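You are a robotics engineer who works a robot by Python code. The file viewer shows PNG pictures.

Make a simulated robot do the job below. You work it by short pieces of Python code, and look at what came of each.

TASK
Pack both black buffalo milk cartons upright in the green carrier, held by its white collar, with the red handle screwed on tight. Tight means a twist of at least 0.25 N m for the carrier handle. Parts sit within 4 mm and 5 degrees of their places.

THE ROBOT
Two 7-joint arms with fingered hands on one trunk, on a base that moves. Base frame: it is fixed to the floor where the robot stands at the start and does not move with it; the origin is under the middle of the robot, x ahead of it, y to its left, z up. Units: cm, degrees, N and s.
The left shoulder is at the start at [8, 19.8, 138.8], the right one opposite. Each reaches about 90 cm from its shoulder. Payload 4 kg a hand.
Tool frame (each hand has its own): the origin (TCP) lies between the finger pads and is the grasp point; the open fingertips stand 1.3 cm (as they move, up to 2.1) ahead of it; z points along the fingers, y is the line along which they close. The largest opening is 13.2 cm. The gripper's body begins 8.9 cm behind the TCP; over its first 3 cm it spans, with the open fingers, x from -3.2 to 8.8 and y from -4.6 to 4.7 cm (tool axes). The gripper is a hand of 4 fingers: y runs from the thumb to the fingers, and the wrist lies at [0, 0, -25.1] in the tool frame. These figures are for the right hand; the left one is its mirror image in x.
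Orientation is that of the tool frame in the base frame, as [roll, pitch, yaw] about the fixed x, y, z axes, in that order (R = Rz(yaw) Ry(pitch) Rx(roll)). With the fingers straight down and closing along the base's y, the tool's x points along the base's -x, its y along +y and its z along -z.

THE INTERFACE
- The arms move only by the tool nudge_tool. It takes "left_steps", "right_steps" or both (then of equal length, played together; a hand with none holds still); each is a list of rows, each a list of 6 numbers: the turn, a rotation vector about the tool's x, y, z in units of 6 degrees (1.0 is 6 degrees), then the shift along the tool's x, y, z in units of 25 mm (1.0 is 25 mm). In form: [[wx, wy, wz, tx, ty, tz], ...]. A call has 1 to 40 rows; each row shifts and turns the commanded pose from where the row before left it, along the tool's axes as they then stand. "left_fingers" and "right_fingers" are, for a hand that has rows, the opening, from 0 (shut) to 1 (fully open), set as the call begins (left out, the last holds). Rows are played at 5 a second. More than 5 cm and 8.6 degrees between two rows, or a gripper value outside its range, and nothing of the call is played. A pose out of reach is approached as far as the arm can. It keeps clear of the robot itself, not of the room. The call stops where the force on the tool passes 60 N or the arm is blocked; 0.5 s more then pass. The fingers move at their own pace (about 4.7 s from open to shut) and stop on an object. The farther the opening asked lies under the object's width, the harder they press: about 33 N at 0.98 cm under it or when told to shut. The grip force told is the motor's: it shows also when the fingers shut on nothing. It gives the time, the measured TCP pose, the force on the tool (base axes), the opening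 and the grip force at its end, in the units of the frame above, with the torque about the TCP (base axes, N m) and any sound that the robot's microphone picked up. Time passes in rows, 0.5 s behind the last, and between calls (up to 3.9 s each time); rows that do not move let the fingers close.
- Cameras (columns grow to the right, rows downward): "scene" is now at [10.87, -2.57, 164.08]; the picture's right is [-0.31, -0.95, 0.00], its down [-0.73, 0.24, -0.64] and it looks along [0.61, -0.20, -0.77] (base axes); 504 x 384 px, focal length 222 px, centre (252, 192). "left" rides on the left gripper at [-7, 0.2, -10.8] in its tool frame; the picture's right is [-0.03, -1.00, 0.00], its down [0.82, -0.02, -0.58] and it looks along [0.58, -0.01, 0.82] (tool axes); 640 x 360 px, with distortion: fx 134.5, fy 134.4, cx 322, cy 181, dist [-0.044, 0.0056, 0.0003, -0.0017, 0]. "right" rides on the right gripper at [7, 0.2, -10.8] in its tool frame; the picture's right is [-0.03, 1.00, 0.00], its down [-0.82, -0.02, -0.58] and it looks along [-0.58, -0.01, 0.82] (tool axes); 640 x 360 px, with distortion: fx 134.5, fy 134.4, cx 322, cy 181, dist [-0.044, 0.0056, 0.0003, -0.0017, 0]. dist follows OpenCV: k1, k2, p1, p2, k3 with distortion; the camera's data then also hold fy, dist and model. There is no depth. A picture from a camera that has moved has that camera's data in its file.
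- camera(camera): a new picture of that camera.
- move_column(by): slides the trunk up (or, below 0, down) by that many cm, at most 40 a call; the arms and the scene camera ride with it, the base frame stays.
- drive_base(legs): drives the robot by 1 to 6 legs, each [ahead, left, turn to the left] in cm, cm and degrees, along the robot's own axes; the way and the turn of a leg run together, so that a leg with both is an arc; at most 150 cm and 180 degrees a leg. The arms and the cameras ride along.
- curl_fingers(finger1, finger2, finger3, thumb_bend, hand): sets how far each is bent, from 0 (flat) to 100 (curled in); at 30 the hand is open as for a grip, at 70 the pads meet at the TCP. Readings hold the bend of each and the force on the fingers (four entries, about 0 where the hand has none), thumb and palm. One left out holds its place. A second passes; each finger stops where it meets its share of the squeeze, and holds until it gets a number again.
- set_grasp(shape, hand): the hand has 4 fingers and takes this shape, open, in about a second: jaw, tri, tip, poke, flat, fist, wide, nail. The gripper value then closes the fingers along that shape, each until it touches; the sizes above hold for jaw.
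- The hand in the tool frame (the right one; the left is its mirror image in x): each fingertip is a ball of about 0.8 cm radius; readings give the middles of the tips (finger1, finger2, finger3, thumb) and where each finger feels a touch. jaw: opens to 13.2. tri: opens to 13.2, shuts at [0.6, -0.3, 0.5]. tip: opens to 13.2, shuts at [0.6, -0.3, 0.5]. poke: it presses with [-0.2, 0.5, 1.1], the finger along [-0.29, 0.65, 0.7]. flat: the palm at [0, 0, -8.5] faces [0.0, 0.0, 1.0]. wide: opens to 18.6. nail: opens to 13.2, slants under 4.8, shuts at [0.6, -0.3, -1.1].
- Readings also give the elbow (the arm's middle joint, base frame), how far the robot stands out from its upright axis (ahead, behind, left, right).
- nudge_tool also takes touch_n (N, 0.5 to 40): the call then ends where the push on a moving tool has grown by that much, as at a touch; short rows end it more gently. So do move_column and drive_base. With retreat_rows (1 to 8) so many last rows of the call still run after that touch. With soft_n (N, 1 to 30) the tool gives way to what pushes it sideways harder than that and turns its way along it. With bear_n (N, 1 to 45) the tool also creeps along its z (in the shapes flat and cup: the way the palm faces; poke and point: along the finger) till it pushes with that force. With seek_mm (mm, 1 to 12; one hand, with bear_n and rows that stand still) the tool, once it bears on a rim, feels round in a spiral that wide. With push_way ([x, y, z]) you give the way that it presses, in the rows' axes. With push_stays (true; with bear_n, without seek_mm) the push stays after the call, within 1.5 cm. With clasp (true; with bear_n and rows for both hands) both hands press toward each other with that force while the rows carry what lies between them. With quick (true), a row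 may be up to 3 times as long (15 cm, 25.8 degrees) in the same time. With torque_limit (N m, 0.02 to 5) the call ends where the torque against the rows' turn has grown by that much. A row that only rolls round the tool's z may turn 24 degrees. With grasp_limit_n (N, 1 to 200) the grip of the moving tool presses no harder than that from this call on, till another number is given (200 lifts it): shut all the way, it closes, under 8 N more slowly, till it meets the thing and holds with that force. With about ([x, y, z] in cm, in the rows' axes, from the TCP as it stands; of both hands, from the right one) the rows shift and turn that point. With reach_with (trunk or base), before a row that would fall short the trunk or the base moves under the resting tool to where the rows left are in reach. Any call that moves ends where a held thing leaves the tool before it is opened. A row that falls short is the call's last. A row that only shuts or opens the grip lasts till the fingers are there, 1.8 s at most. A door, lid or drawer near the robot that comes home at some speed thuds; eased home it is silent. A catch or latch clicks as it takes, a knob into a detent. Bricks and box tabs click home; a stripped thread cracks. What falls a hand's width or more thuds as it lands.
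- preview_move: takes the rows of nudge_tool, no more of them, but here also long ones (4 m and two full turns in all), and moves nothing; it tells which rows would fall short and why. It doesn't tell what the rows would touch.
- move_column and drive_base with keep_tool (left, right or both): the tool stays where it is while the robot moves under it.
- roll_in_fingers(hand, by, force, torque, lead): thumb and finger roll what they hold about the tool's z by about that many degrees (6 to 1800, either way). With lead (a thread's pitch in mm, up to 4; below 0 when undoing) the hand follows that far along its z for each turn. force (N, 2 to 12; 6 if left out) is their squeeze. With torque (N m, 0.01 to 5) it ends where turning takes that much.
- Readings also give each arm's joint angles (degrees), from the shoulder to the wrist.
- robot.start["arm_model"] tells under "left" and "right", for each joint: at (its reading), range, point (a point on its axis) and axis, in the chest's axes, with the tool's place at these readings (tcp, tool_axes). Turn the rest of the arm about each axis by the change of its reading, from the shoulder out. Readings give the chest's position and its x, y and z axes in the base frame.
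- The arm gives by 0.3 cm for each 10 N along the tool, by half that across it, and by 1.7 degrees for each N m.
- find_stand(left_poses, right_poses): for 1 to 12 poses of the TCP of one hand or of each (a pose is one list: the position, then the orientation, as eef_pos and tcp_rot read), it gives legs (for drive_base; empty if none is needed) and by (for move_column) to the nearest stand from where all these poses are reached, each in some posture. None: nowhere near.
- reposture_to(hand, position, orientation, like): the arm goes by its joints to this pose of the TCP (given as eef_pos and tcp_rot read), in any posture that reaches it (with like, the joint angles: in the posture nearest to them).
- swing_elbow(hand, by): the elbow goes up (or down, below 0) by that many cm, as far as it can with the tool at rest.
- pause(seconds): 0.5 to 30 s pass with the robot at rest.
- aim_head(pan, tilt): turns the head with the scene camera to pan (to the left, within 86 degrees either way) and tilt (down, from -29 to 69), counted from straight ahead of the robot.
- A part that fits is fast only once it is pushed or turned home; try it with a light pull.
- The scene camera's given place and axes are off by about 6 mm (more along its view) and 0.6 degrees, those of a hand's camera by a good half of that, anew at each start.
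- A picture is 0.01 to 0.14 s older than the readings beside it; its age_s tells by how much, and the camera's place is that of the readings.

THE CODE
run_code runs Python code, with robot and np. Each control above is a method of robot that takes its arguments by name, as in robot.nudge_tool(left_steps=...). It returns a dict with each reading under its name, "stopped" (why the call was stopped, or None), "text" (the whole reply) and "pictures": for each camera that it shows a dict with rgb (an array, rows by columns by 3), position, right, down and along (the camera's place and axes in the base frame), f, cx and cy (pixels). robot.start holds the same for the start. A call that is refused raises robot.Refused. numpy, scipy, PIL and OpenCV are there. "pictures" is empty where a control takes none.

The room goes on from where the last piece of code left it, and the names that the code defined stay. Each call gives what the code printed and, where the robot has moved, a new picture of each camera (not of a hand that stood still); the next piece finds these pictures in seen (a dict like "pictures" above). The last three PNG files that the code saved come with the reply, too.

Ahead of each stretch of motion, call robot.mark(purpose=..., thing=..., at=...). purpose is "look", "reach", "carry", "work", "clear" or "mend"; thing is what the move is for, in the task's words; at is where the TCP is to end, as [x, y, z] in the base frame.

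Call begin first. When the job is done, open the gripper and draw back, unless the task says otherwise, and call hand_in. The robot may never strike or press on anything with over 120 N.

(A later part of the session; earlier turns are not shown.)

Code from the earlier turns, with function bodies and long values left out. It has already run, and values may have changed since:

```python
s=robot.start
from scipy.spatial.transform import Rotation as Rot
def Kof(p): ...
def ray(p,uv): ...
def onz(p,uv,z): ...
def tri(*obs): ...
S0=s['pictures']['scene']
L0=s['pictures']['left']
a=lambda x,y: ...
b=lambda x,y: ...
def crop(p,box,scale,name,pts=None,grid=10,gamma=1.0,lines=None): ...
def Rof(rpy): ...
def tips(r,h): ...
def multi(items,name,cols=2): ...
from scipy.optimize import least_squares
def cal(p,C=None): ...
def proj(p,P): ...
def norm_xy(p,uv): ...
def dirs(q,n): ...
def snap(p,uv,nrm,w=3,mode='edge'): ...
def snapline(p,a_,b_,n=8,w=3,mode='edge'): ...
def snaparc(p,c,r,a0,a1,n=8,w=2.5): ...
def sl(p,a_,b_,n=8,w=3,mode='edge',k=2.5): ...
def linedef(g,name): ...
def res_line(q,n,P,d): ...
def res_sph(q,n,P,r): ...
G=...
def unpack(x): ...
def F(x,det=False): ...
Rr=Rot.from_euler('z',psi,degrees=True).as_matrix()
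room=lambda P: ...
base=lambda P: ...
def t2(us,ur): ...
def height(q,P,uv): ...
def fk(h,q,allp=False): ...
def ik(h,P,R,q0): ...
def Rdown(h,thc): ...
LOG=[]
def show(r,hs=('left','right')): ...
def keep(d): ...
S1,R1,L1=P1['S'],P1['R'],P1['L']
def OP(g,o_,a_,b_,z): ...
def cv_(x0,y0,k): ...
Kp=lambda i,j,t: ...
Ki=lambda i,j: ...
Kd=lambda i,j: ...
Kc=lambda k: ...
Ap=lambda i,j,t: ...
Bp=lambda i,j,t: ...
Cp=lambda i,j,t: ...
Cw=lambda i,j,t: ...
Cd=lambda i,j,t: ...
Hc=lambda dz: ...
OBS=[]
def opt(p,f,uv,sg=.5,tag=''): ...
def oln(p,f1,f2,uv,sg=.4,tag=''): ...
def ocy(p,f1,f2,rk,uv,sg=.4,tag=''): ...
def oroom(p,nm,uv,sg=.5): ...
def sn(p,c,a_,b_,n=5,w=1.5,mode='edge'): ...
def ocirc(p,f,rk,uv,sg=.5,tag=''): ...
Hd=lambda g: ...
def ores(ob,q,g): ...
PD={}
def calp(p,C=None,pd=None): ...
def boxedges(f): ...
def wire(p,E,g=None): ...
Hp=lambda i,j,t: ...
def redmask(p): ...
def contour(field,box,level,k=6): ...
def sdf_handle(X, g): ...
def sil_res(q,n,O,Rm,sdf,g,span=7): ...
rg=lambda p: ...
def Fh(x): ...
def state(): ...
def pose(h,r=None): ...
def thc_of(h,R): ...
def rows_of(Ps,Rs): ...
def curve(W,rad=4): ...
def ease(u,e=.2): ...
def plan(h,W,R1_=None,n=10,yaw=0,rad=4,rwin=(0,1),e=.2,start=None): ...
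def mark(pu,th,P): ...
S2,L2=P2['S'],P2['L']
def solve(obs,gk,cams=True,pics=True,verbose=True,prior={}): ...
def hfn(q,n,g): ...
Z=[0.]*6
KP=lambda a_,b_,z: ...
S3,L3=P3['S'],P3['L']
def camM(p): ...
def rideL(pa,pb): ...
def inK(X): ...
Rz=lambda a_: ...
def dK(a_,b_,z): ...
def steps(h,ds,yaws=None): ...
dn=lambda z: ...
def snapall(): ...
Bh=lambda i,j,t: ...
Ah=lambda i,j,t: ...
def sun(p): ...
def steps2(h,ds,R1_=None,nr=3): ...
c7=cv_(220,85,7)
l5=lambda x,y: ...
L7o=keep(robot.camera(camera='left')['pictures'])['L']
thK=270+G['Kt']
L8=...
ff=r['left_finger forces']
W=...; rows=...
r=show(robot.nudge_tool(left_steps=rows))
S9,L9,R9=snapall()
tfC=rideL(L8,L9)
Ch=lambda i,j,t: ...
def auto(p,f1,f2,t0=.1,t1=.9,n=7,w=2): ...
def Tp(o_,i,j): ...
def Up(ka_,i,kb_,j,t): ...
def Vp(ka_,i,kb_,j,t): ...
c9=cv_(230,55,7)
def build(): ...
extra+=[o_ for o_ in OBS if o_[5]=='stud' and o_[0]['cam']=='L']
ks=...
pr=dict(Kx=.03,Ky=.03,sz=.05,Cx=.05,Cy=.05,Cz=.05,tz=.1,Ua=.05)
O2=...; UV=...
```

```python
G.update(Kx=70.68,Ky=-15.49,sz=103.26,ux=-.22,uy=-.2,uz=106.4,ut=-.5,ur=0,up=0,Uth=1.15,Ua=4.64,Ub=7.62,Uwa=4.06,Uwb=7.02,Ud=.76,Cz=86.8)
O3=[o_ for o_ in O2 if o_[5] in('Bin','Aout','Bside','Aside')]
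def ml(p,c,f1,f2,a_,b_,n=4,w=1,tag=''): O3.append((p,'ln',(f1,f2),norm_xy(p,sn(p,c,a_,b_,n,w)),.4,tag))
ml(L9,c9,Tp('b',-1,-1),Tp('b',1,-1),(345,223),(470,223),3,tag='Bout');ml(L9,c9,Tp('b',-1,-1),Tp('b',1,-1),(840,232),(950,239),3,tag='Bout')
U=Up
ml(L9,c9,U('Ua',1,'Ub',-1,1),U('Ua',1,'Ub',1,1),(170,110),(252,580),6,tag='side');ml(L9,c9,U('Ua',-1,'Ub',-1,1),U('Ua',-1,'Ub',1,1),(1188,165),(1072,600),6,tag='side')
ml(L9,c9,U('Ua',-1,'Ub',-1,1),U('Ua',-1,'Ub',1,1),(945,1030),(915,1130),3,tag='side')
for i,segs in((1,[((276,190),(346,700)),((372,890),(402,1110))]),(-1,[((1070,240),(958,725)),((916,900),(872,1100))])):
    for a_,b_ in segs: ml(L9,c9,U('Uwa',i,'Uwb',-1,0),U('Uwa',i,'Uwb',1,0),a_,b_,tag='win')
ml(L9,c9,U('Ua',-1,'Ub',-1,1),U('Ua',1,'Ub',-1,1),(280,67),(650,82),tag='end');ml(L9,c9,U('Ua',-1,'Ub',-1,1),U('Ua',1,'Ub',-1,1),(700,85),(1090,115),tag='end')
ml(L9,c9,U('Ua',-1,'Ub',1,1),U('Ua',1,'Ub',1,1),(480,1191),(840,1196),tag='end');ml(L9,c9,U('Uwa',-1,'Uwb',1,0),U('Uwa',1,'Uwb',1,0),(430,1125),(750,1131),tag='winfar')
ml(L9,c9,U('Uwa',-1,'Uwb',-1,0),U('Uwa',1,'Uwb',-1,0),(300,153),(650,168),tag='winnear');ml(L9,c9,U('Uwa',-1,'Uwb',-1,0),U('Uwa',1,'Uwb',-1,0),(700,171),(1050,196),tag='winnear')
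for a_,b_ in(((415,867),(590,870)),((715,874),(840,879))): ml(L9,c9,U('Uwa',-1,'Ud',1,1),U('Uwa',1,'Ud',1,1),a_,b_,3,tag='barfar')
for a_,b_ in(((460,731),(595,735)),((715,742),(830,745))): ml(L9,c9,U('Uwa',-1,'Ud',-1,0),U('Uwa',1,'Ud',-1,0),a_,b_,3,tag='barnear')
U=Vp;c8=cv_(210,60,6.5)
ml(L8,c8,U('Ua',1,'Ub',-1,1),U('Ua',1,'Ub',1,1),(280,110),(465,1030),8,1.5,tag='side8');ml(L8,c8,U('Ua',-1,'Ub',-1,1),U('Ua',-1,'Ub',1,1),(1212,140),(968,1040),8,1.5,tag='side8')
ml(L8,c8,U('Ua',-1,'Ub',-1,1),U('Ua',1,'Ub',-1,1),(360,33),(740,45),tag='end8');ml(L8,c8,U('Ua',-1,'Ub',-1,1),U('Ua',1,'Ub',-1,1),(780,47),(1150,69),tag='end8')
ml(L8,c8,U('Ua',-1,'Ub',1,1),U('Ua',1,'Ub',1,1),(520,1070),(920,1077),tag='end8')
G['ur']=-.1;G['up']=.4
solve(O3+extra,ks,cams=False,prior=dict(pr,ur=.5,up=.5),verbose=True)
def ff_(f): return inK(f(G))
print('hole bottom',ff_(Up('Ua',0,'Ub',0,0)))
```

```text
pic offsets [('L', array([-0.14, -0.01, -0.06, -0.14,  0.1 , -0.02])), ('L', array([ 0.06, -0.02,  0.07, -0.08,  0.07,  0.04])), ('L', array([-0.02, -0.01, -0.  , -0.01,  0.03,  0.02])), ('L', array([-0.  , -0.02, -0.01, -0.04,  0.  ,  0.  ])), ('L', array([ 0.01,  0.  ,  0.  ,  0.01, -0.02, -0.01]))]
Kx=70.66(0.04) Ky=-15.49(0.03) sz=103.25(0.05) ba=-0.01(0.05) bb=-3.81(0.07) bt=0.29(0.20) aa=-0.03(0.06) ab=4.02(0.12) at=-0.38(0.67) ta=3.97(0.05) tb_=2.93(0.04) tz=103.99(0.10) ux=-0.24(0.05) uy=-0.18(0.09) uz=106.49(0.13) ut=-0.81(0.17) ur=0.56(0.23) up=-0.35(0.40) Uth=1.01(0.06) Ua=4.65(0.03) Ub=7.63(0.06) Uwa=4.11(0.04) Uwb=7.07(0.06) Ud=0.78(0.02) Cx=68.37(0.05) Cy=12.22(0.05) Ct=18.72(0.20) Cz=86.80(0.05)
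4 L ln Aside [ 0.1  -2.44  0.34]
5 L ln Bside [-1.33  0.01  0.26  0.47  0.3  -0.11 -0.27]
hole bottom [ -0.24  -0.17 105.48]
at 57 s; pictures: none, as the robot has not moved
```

```python
P0,R0_=pose('left')
Rt=Rz(G['Kt'])@Rot.from_euler('xyz',[-.3,.4,.8],degrees=True).as_matrix()@Rz(-G['Kt'])@R0_
print(Rot.from_matrix(Rr@Rt).as_euler('xyz',degrees=True))
mark('carry','white collar',KP(.2,0,101.8))
r=show(robot.nudge_tool(left_steps=steps2('left',[dK(.09,.07,-.2),dK(.1,.07,-.35),dK(.05,.04,-.3),dn(.2)],Rt),touch_n=4),['left']);print(inK(r['left_eef_pos']))
def relpose(p,verbose=True,stud=None):
    # camera pose from the carton tops; the collar rides with the camera
    O4=[];uvs=[];PD[id(p)]=PD.get(id(p),PD[id(L9)].copy())
    for it in range(2):
        O4=[];uvs=[]
        def al(f1,f2,*a_,tag='',**k): uv=auto(p,f1,f2,*a_,**k);O4.append((p,'ln',(f1,f2),norm_xy(p,uv),.4,tag));uvs.append(uv)
        w=2.5-it
        al(Tp('b',-1,1),Tp('b',1,1),.07,.15,2,w=w,tag='Bin');al(Tp('b',-1,1),Tp('b',1,1),.87,.93,2,w=w,tag='Bin');al(Tp('a',-1,1),Tp('a',1,1),.4,.9,w=w,tag='Aout');al(Tp('b',-1,-1),Tp('b',1,-1),.8,.95,4,w=w,tag='Bout')
        for i in(-1,1): al(Tp('b',i,-1),Tp('b',i,1),.15,.9,w=w,tag='Bside');al(Tp('a',i,-1),Tp('a',i,1),.6,.9,3,w=w,tag='Aside')
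        solve(O4,['rt'],cams=False,verbose=it==1)
    t=rideL(L9,p);f=lambda i,j,k:inK(t(Up('Ua',i,'Ub',j,k)(G)))
    d=f(0,1,1)-f(0,-1,1);print('hole bottom',f(0,0,0),'yaw',-np.degrees(d[0]/d[1]).round(2),'tilt',np.degrees(d[2]/d[1]).round(2))
    return np.vstack(uvs)
S10,L10,R10=snapall();uv=relpose(L10)
crop(L10,(230,55,420,235),7,'a.png',gamma=.6,pts=uv)
```

```text
[180.    0.2  57.3]
t 57.7 stopped None {}
  left room [ 70.85 -15.39 105.39] rot [-179.7, -0.3, 57.0] F [-0.5, 0.2, -1.1] M [-0.02, 0.01, 0.01] w 8.8 gf 16.0 ff [13.4, 13.0, 15.4, 0.0, 10.9, 0.0] q [-29.4, 10.1, 67.8, 33.7, 121.2, 146.1, 144.7]
[  0.16   0.15 105.39]
pic offsets [('L', array([-0.03,  0.01, -0.03, -0.03,  0.11,  0.04]))]
rt=0.80(20.00)
pic offsets [('L', array([-0.03,  0.  , -0.04, -0.03,  0.11,  0.04]))]
rt=0.80(20.00)
hole bottom [ -0.01   0.12 104.37] yaw -0.25 tilt 0.78
at 58 s; pictures: scene, left, a.png
```

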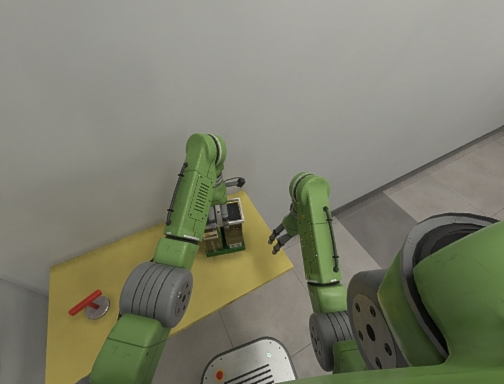

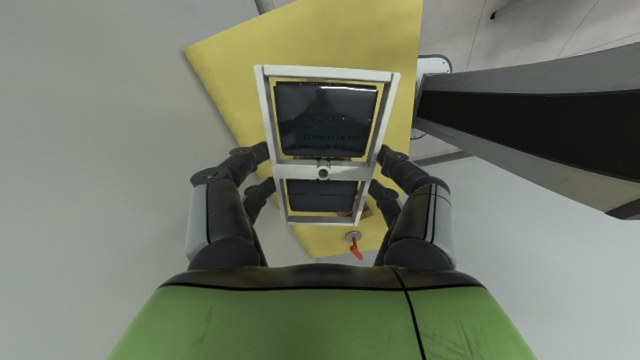

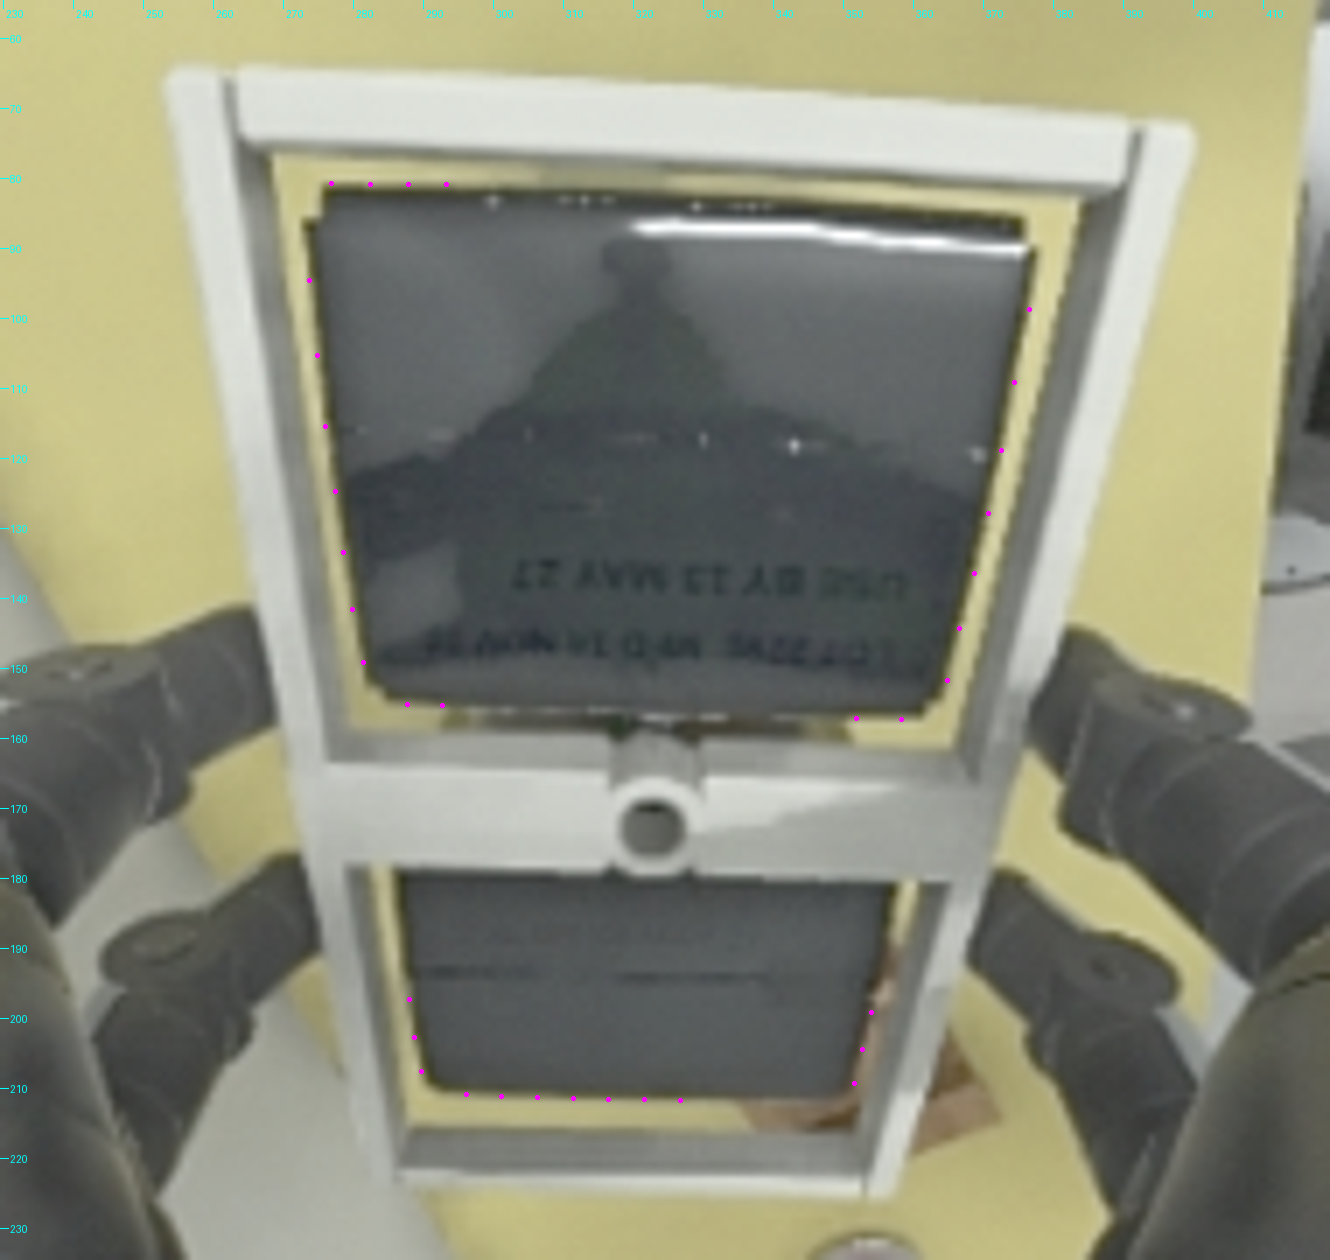

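```python
P0,R0_=pose('left')
Rt=Rz(G['Kt'])@Rot.from_euler('xyz',[-.4,0,.2],degrees=True).as_matrix()@Rz(-G['Kt'])@R0_
ds=[dK(0,-.05,-.1),dK(0,-.05,-.15)]+[dn(.16)]*8+[dn(.22)]*8+[dn(.14)]*7
r=show(robot.nudge_tool(left_steps=steps2('left',ds,Rt,2),touch_n=5),['left']);print(inK(r['left_eef_pos']))
S11,L11,R11=snapall()
crop(L11,(210,30,440,240),6,'a.png',gamma=.6)
crop(R11,(410,200,640,320),6.5,'b.png',gamma=.7)
```

```text
t 63.0 stopped stopped in row 24 (left hand): the force on the tool changed by as much as was asked; the commanded pose now lies on the row's line, as far along as the tool got {}
  left room [ 70.86 -15.62 101.69] rot [-179.6, 0.2, 57.5] F [0.9, 1.3, -0.1] M [-0.04, -0.01, -0.01] w 8.76 gf 15.9 ff [13.5, 13.4, 15.3, 0.1, 11.0, 0.0] q [-29.3, 9.8, 60.5, 38.8, 125.8, 140.8, 149.4]
[  0.23  -0.07 101.69]
at 63 s; pictures: scene, left, a.png, b.png
```

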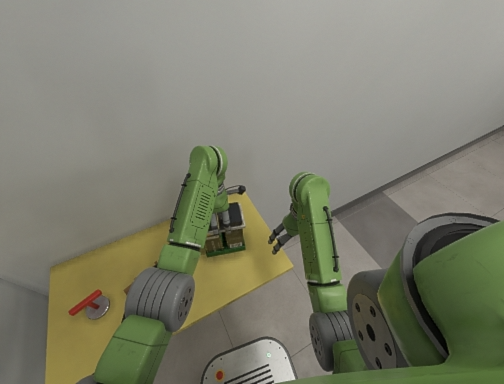

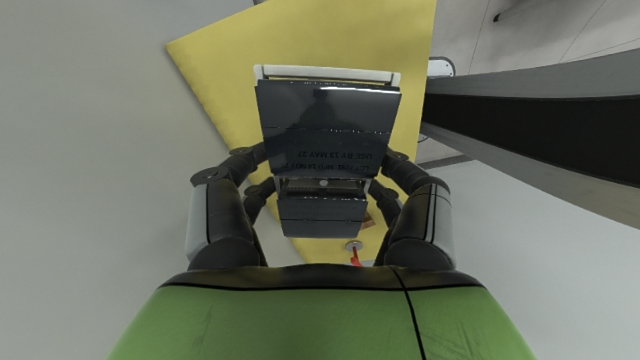

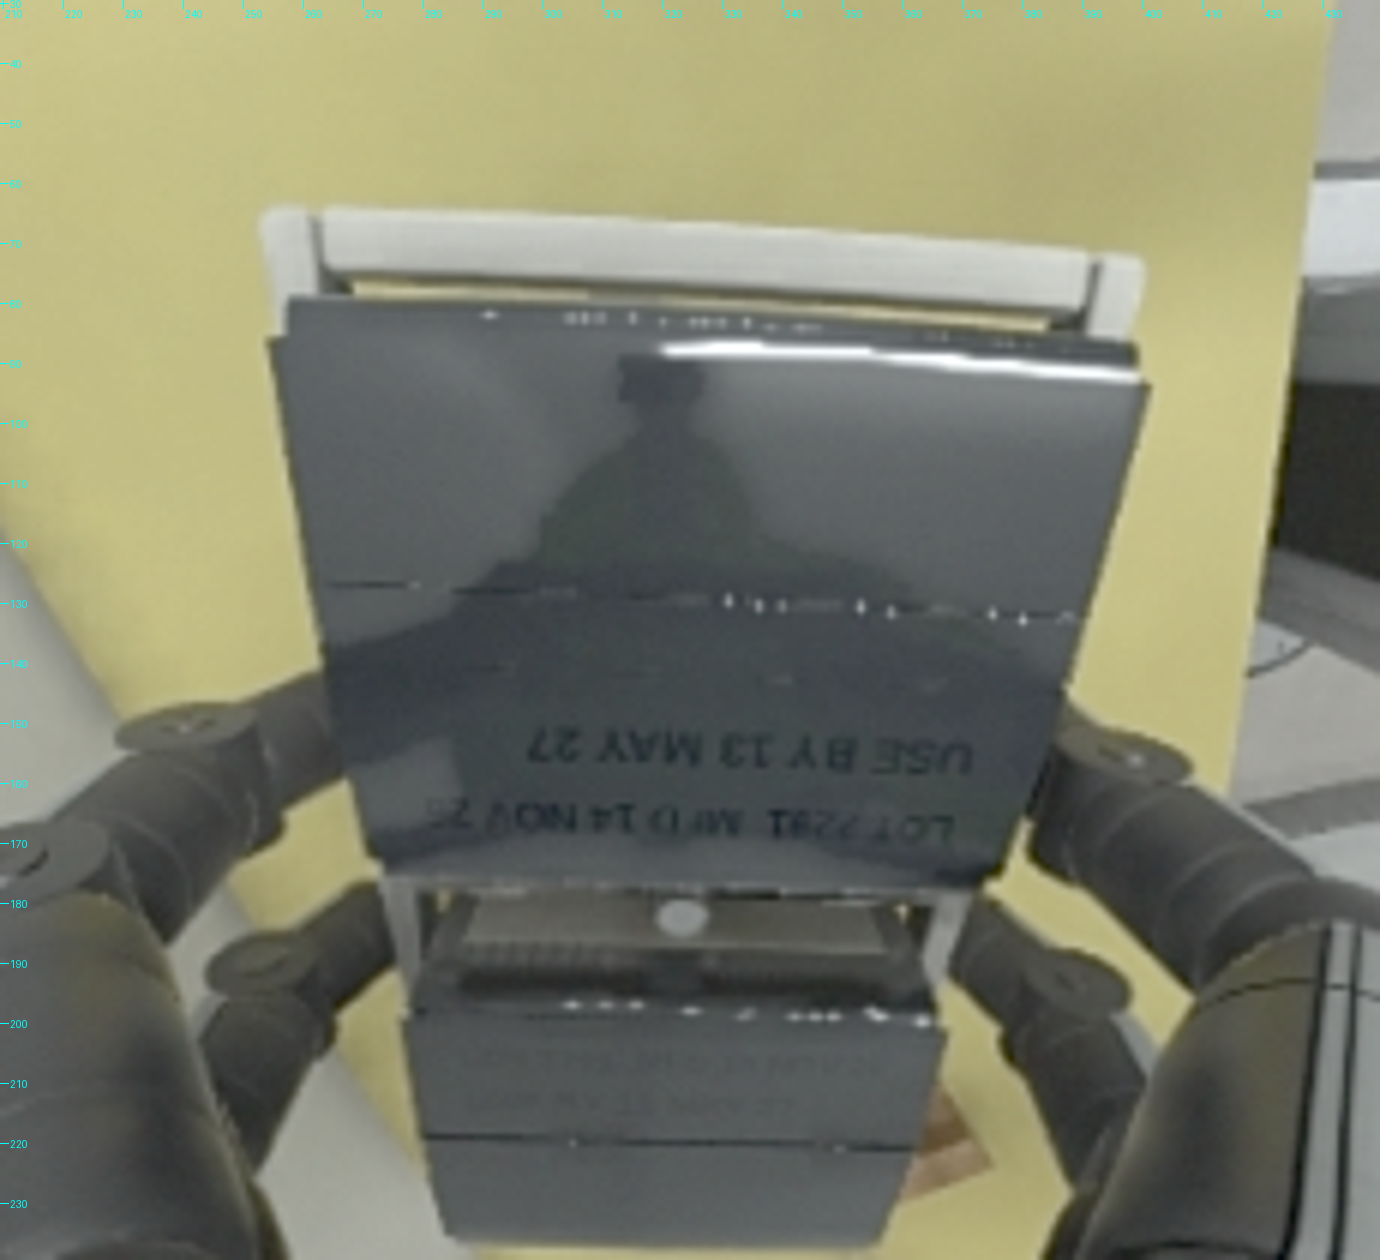

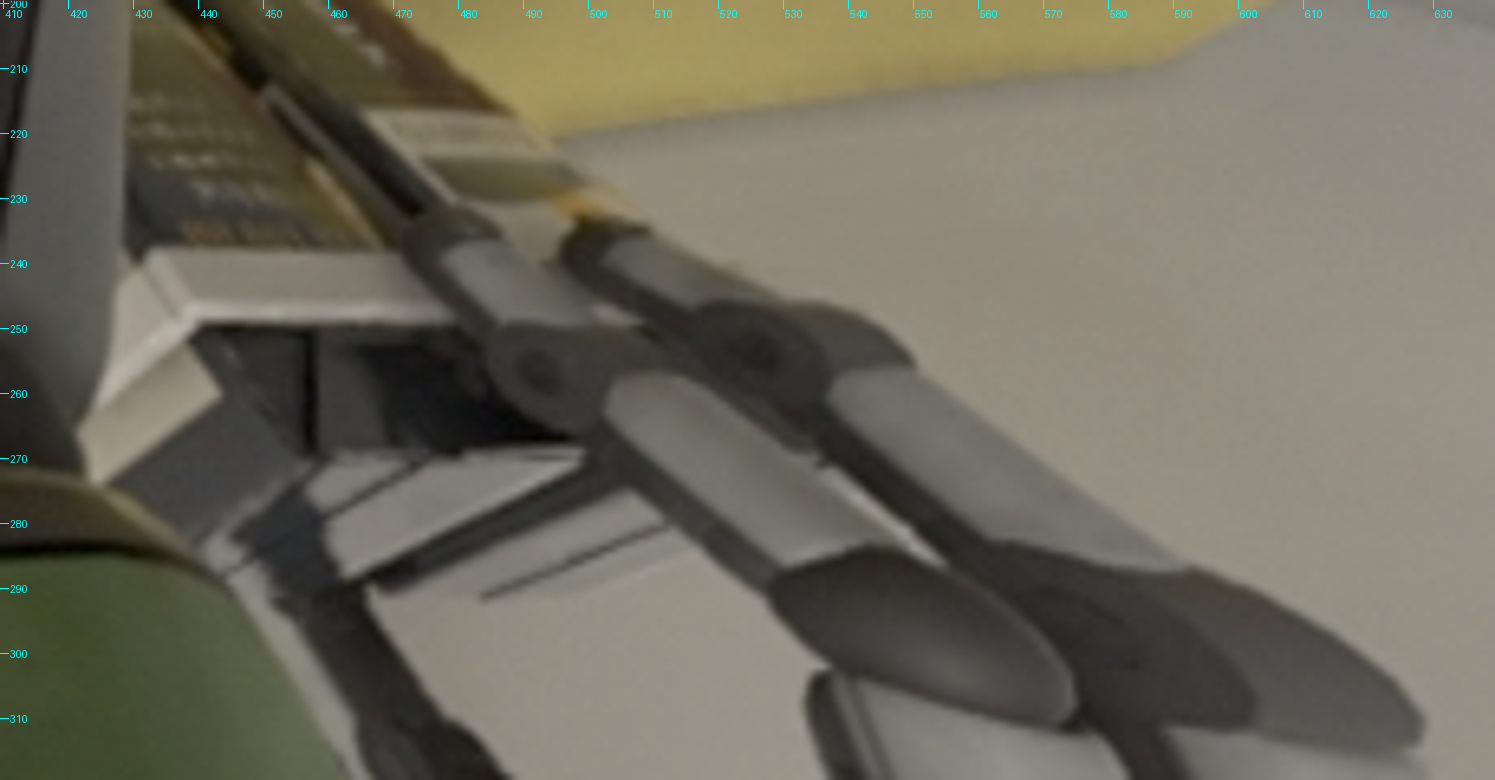

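```python
P0,R0_=pose('left')
up=P0+[0,0,5.3]
mark('clear','white collar',up)
rows,_,_=plan('left',[up],n=5,e=.35)
r=show(robot.nudge_tool(left_steps=[Z]*4+rows,left_fingers=0.85),['left'])
S12,L12,R12=snapall()
P0,R0_=pose('left')
gH=np.array([G['Hx'],G['Hy'],G['hz']-G['hh']/2+.5]);thH=270+18.5
rows,Ps,Rs=plan('left',[[70,8,108],gH+[0,0,10],gH],Rdown('left',thH),n=24,yaw=thH-thc_of('left',R0_)%360,rad=[10,6],rwin=(.1,.7),e=.32)
pv=robot.preview_move(left_steps=rows)['text'];print(pv)
if 'every row' in pv and r['stopped'] is None and P0[2]>106.5:
    mark('reach','red handle',gH)
    r=show(robot.nudge_tool(left_steps=rows,left_fingers=0.33));print(gH)
    S13,L13,R13=snapall()
    crop(L13,(240,90,400,230),8,'a.png',gamma=.7,lines=wire(L13,boxedges(Hp)))
    multi([(S13,(190,190,255,265),10,dict(gamma=.6,grid=5)),(R13,(400,160,560,310),5,dict(gamma=.7))],'b.png')
    crop(L12,(240,70,400,230),7,'c.png',gamma=.6)
```

```text
plan left len 5.3 maxstep 1.63 cm 0.0 deg
t 66.1 stopped None {}
  left room [ 70.45 -15.55 106.99] rot [-179.7, 0.2, 57.5] F [0.5, -0.1, 0.3] M [-0.03, -0.04, 0.0] w 11.22 gf 0.0 ff [0.1, 0.0, 0.0, 0.1, 0.0, 0.0] q [-29.3, 10.9, 69.4, 33.1, 118.6, 149.9, 142.2]
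plan left len 55.5 maxstep 3.40 cm 2.7 deg
every row is in reach
left fingertips at the last pose, as now bent (base frame): [[81.6, 6.9, 90.6], [81.5, 10.5, 90.6], [68.7, 10.3, 90.6], [68.7, 6.7, 90.6]]
t 71.9 stopped None {}
  left room [69.15 30.55 91.3 ] rot [-179.8, 0.3, 91.3] F [0.0, 0.2, 0.5] M [0.02, 0.02, -0.01] w 4.44 gf 0.0 ff [0.0, 0.1, 0.0, 0.1, 0.0, 0.0] q [31.3, -16.5, 59.5, 59.4, 134.3, 128.5, 130.9]
  right room [ 53.87 -33.98  98.77] rot [-179.9, -0.1, 153.0] F [-0.2, -0.2, 0.4] M [-0.03, 0.03, 0.01] w 13.21 gf 0.0 ff [0.0, 0.0, 0.1, 0.1, 0.0, 0.0] q [11.5, -35.4, 65.3, 87.7, 107.3, 162.3, 5.8]
[68.83 30.58 91.36]
at 72 s; pictures: scene, left, a.png, b.png, c.png
```

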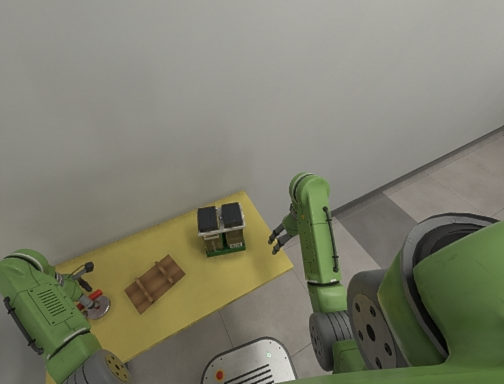

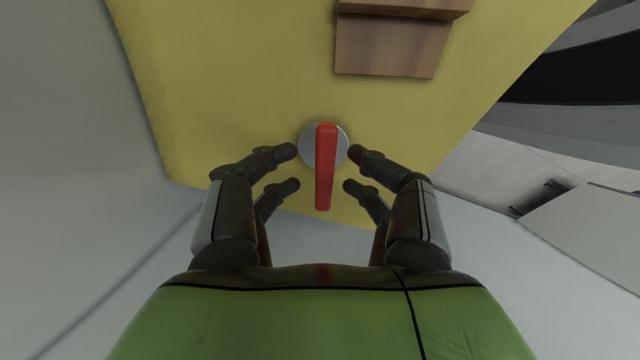

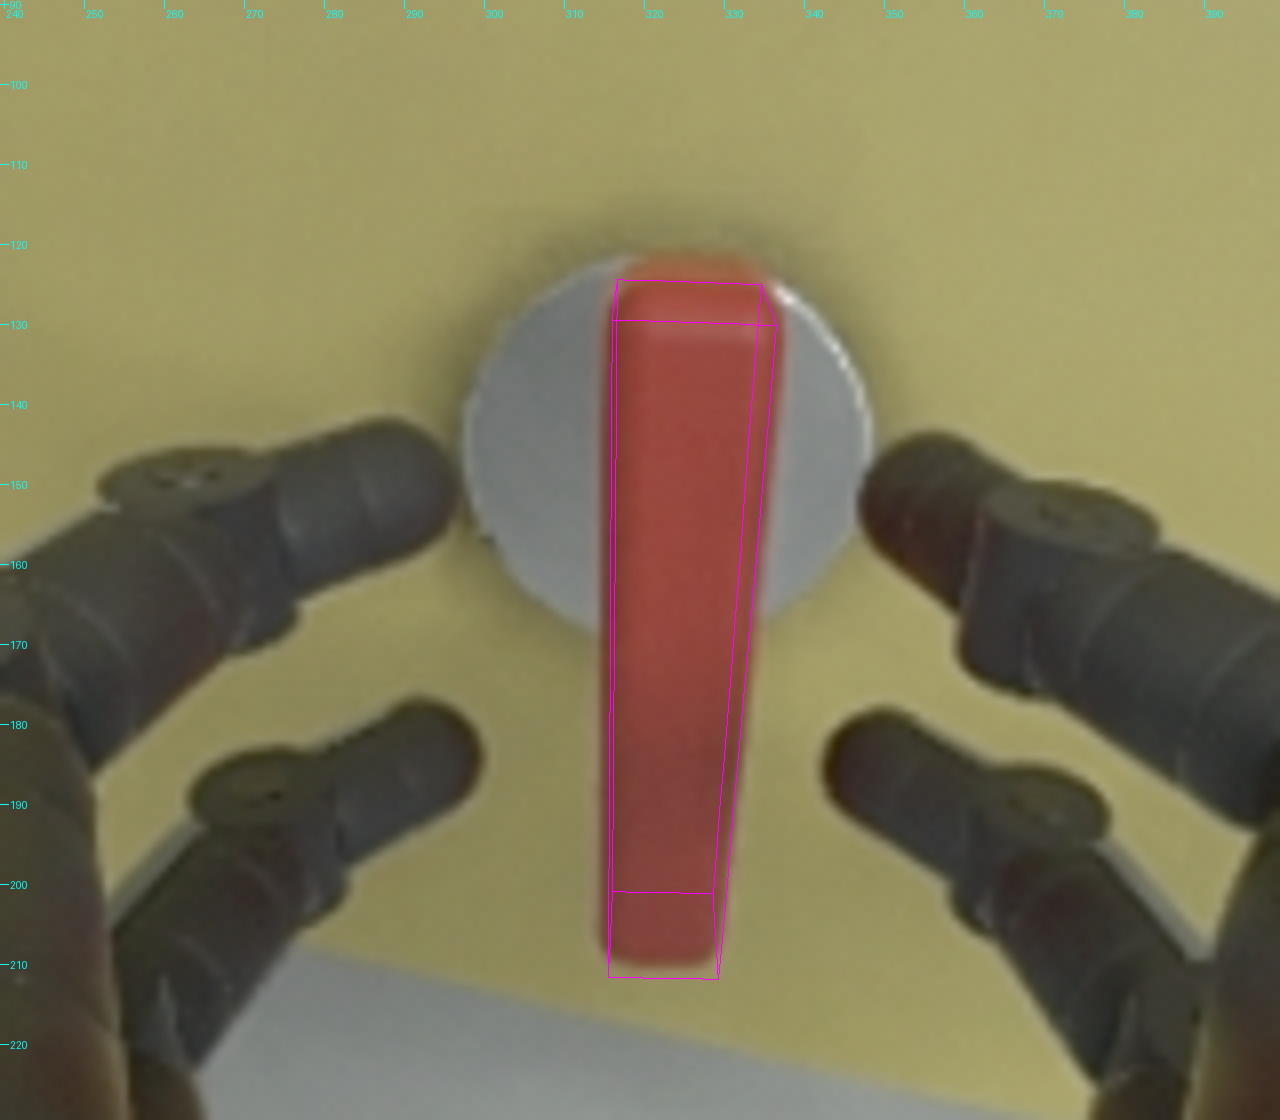

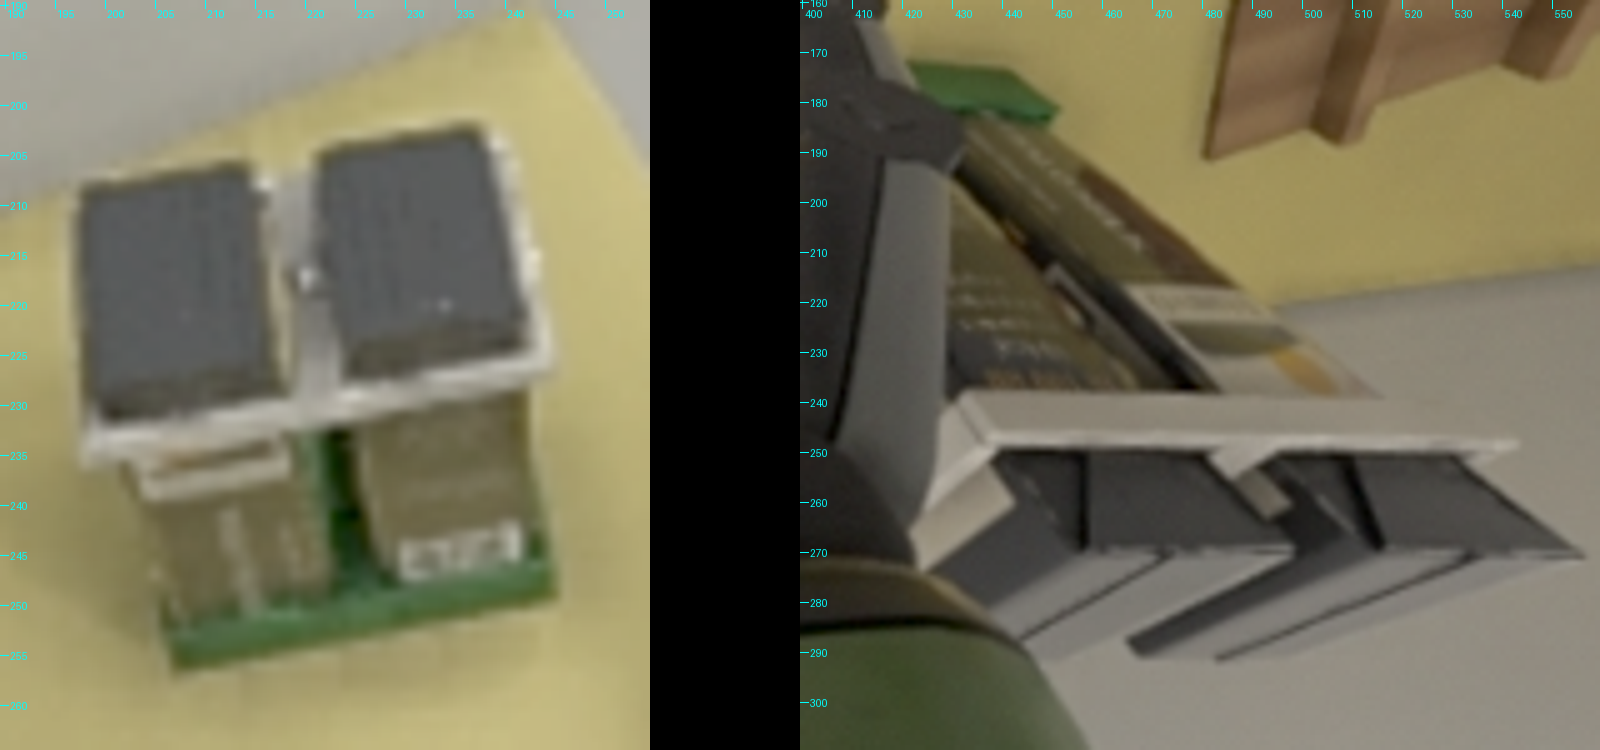

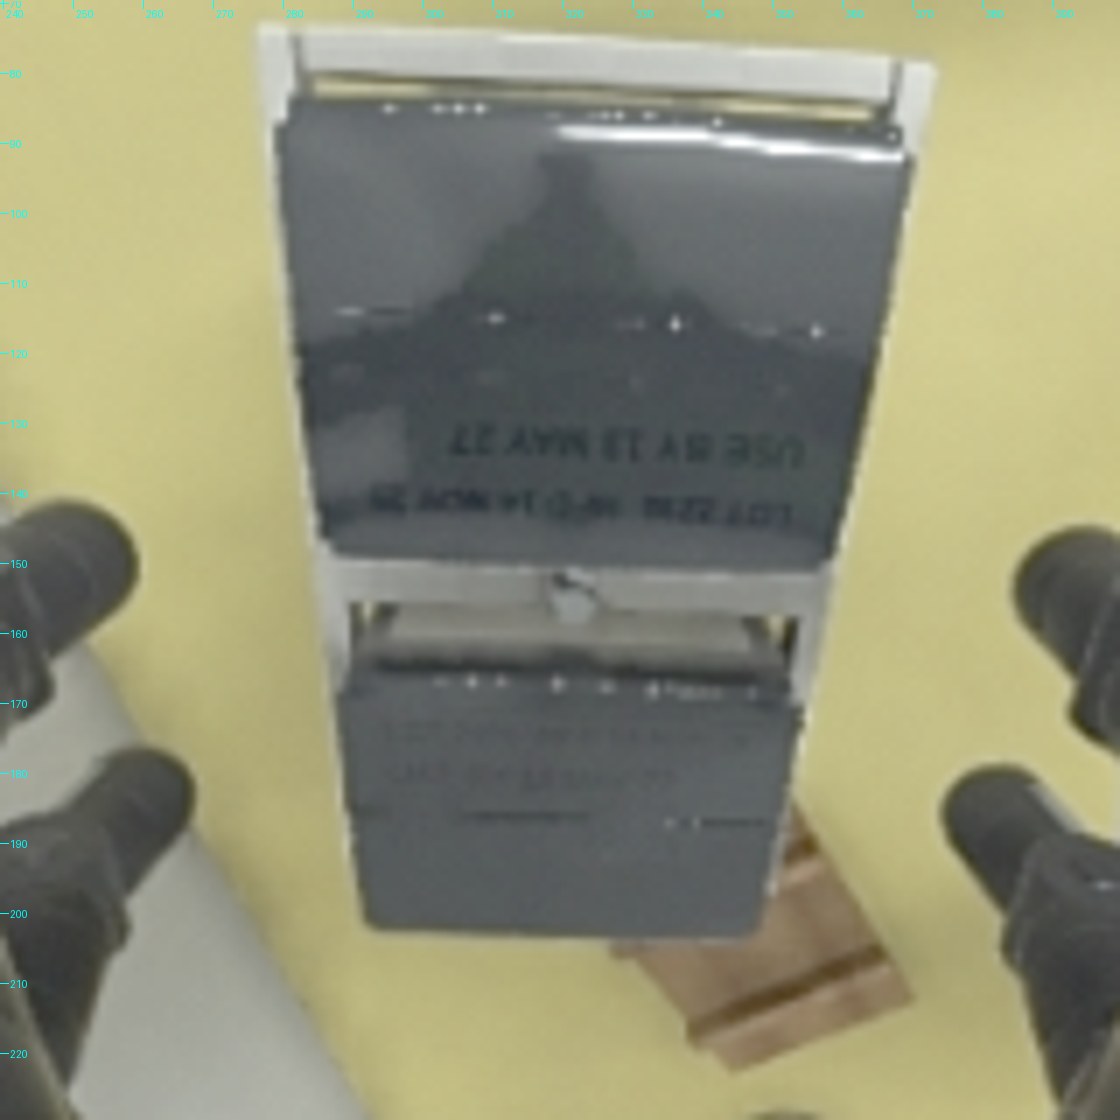

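```python
def snapcontour(p,c,step=10,w=1.2):
    out=[]
    for i in range(0,len(c),step):
        d=c[(i+5)%len(c)]-c[i-5];d/=np.linalg.norm(d);out.append(snap(p,c[i],np.array([-d[1],d[0]]),w)[0])
    return np.array(out)
OH=[];HUV={}
for p,bx,lv,st in[(L1,(30,80,145,140),30,30),(S1,(60,280,105,320),40,14),(S0,(162,185,195,210),45,14),(L13,(305,112,348,218),35,22)]:
    uv=snapcontour(p,contour(rg(p),bx,lv),st);HUV[id(p)]=uv;OH.append((p,'fn',hfn,norm_xy(p,uv),.5,'handle'))
duv=np.vstack([snaparc(L13,(323,145),25,-55,60,9,2),snaparc(L13,(323,145),25,115,150,4,2),snaparc(L13,(323,145),25,188,250,6,2)])
OH.append((L13,'ci',(Hd,'dr'),norm_xy(L13,duv),.4,'disc'))
OB2=[o_ for o_ in OBS if o_[5]!='handle']+OH
G['hrr']=.3;G['ha']=.85;G['hb_']=4.4;G['hl']=7.2
solve(OB2,['Hx','Hy','Ht','ha','hb_','hz','hh','hrr','hr','hl','dr','dz'],cams=False,verbose=4)
def camtool(p,r,h='left'):
    R=Rof(r[h+'_tcp_rot']);M=np.stack([p['right'],p['down'],p['along']],1)
    return R.T@(p['position']-r[h+'_eef_pos']),R.T@M
lr=[x for x in LOG if 'left_eef_pos' in x]
print([camtool(p,x)[0] for p,x in((L0,s),(L1,lr[0]),(L2,lr[1]),(L3,lr[3]),(L13,lr[-1]),(L12,lr[-2]),(L11,lr[-3]),(L10,lr[-4]),(L9,lr[-5]))])
Mt=Rot.from_matrix([camtool(p,x)[1] for p,x in((L0,s),(L1,lr[0]),(L2,lr[1]),(L3,lr[3]),(L13,lr[-1]),(L12,lr[-2]),(L11,lr[-3]),(L10,lr[-4]),(L9,lr[-5]))]).mean().as_matrix();print(Mt)
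ot,Mt0=camtool(L0,s)
def intool(p,X):
    o_,M=camM(p);q0=cal(dict(cam='L',position=ot,right=Mt0[:,0],down=Mt0[:,1],along=Mt0[:,2]))
    return q0['position']+np.stack([q0['right'],q0['down'],q0['along']],1)@M.T@(X-o_)
print('bar centre',intool(L13,OP(G,'H',0,0,G['hz']-G['hh']/2)),'stem bottom',intool(L13,Hd(G)),'bar end',intool(L13,OP(G,'H',0,4,G['hz']-G['hh']/2)))
multi([(L13,(280,110,370,220),8,dict(gamma=.7,pts=np.vstack([HUV[id(L13)],duv]))),(L1,(30,70,165,140),6,dict(gamma=.7,pts=HUV[id(L1)]))],'a.png')
```

```text
pic offsets [('S', array([ 0.01, -0.02,  0.02, -0.  , -0.  , -0.01])), ('L', array([-0.04,  0.  , -0.01, -0.03,  0.06, -0.03])), ('L', array([-0.  , -0.02, -0.01, -0.04,  0.  ,  0.  ])), ('L', array([ 0.01,  0.  ,  0.  ,  0.01, -0.02, -0.01])), ('L', array([-0.07,  0.06,  0.01, -0.01,  0.1 ,  0.03]))]
Hx=68.85(0.03) Hy=30.55(0.06) Ht=17.78(0.23) ha=0.87(0.01) hb_=4.49(0.05) hz=91.85(0.08) hh=2.02(0.12) hrr=0.59(0.08) hr=0.67(0.02) hl=7.30(0.16) dr=3.44(0.02) dz=0.90(0.07)
141 L ln Av [-2.26 -0.3  -0.17 -0.12]
143 L ln Abot [2.33 0.44 0.25 0.18]
150 L pt K [-2.92 -2.16]
187 L ci disc [-0.07 -0.05 -0.19  0.1   0.32 -0.61  0.14  0.04 -2.1   0.19  0.01  0.15 -0.74  0.33  0.03  0.32  0.   -0.07 -0.09]
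[array([ -6.89,   0.35, -10.76]), array([ -6.93,   0.23, -10.86]), array([ -6.93,   0.07, -10.74]), array([ -6.94,   0.16, -11.  ]), array([ -7.1 ,   0.21, -10.64]), array([ -6.92,   0.45, -10.64]), array([ -6.98,   0.14, -10.71]), array([ -7.02,   0.21, -10.71]), array([ -6.96,   0.11, -10.87])]
[[-0.03  0.82  0.58]
 [-1.   -0.02 -0.02]
 [-0.   -0.58  0.82]]
bar centre [ 0.22 -0.2   0.37] stem bottom [ 0.25 -0.19  6.85] bar end [ 4.21 -0.15  0.35]
at 72 s; pictures: a.png
```

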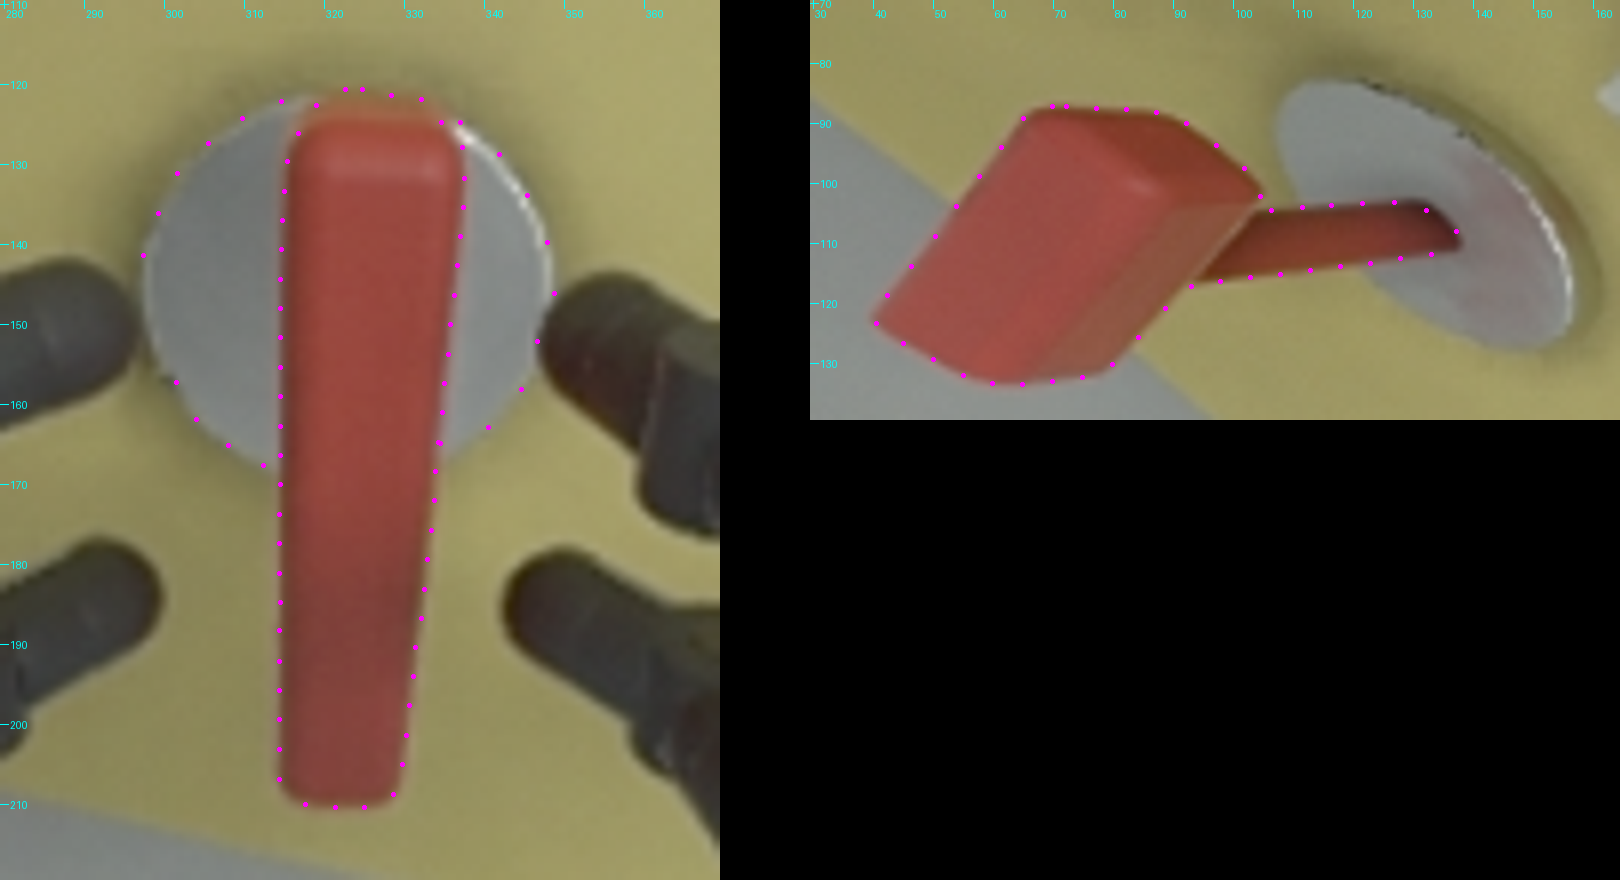

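```python
r=show(robot.nudge_tool(left_steps=[[0,0,.7/6,.22/2.5,-.2/2.5,-.1/2.5]]+[Z]*5,left_fingers=0.0,grasp_limit_n=20),['left']);print(r['left_fingertips'],r.get('left_touch'),r['left_mean force'])
S14,L14,R14=snapall()
def fitH_tool(p,free=(0,1,2,5),x0=None,box=(300,105,350,222)):
    uv=snapcontour(p,contour(rg(p),box,35),16);n=norm_xy(p,uv)
    q0=cal(dict(p,position=ot,right=Mt0[:,0],down=Mt0[:,1],along=Mt0[:,2]))
    B0=np.array([[0,1,0],[1,0,0],[0,0,-1.]]).T
    x0=np.array([0,0,-.5,0,0,0.]) if x0 is None else np.array(x0,float)
    def f(y):
        x=x0.copy();x[list(free)]=y
        return sil_res(q0,n,x[:3],Rot.from_rotvec(np.radians(x[3:])).as_matrix()@B0,sdf_handle,G)/.4
    so=least_squares(f,x0[list(free)]+1e-3,loss='soft_l1');x=x0.copy();x[list(free)]=so.x
    print('top centre/rot in tool',x,'sd',np.sqrt(np.diag(np.linalg.pinv(so.jac.T@so.jac))),'rms',(so.fun.std()*.4).round(2));return x
fitH_tool(L13);fitH_tool(L14);fitH_tool(L13,(0,1,2,4,5));fitH_tool(L14,(0,1,2,4,5))
multi([(L13,(280,110,370,220),8,dict(gamma=.7)),(L14,(280,110,370,220),8,dict(gamma=.7))],'a.png')
```

```text
t 73.7 stopped None {}
  left room [68.99 30.7  91.3 ] rot [-179.8, 0.3, 90.8] F [0.1, 0.1, 0.1] M [-0.01, 0.03, -0.04] w 1.23 gf 20.1 ff [9.8, 9.0, 8.2, 0.0, 10.6, 0.0] q [31.7, -17.0, 60.0, 59.6, 134.0, 128.8, 129.9]
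[[-1.85, 1.7, 0.52], [1.83, 1.48, 0.51], [1.8, -1.35, 0.42], [-1.82, -1.15, 0.55]] [[-1.92, 1.22, 0.48], [1.79, 0.88, 0.55], [1.86, -0.83, 0.49], [-1.79, -0.64, 0.46]] [0.04, 0.0, 0.45]
top centre/rot in tool [ 0.22 -0.2  -0.65  0.    0.    0.71] sd [0.02 0.01 0.04 0.14] rms 0.16
top centre/rot in tool [-0.02  0.2  -0.55  0.    0.   -3.42] sd [0.02 0.01 0.03 0.15] rms 0.24
top centre/rot in tool [ 0.21 -0.2  -0.64  0.    0.24  0.72] sd [0.03 0.01 0.06 0.74 0.15] rms 0.16
top centre/rot in tool [-0.01  0.2  -0.58  0.   -0.43 -3.4 ] sd [0.02 0.01 0.07 0.91 0.15] rms 0.24
at 74 s; pictures: scene, left, a.png
```

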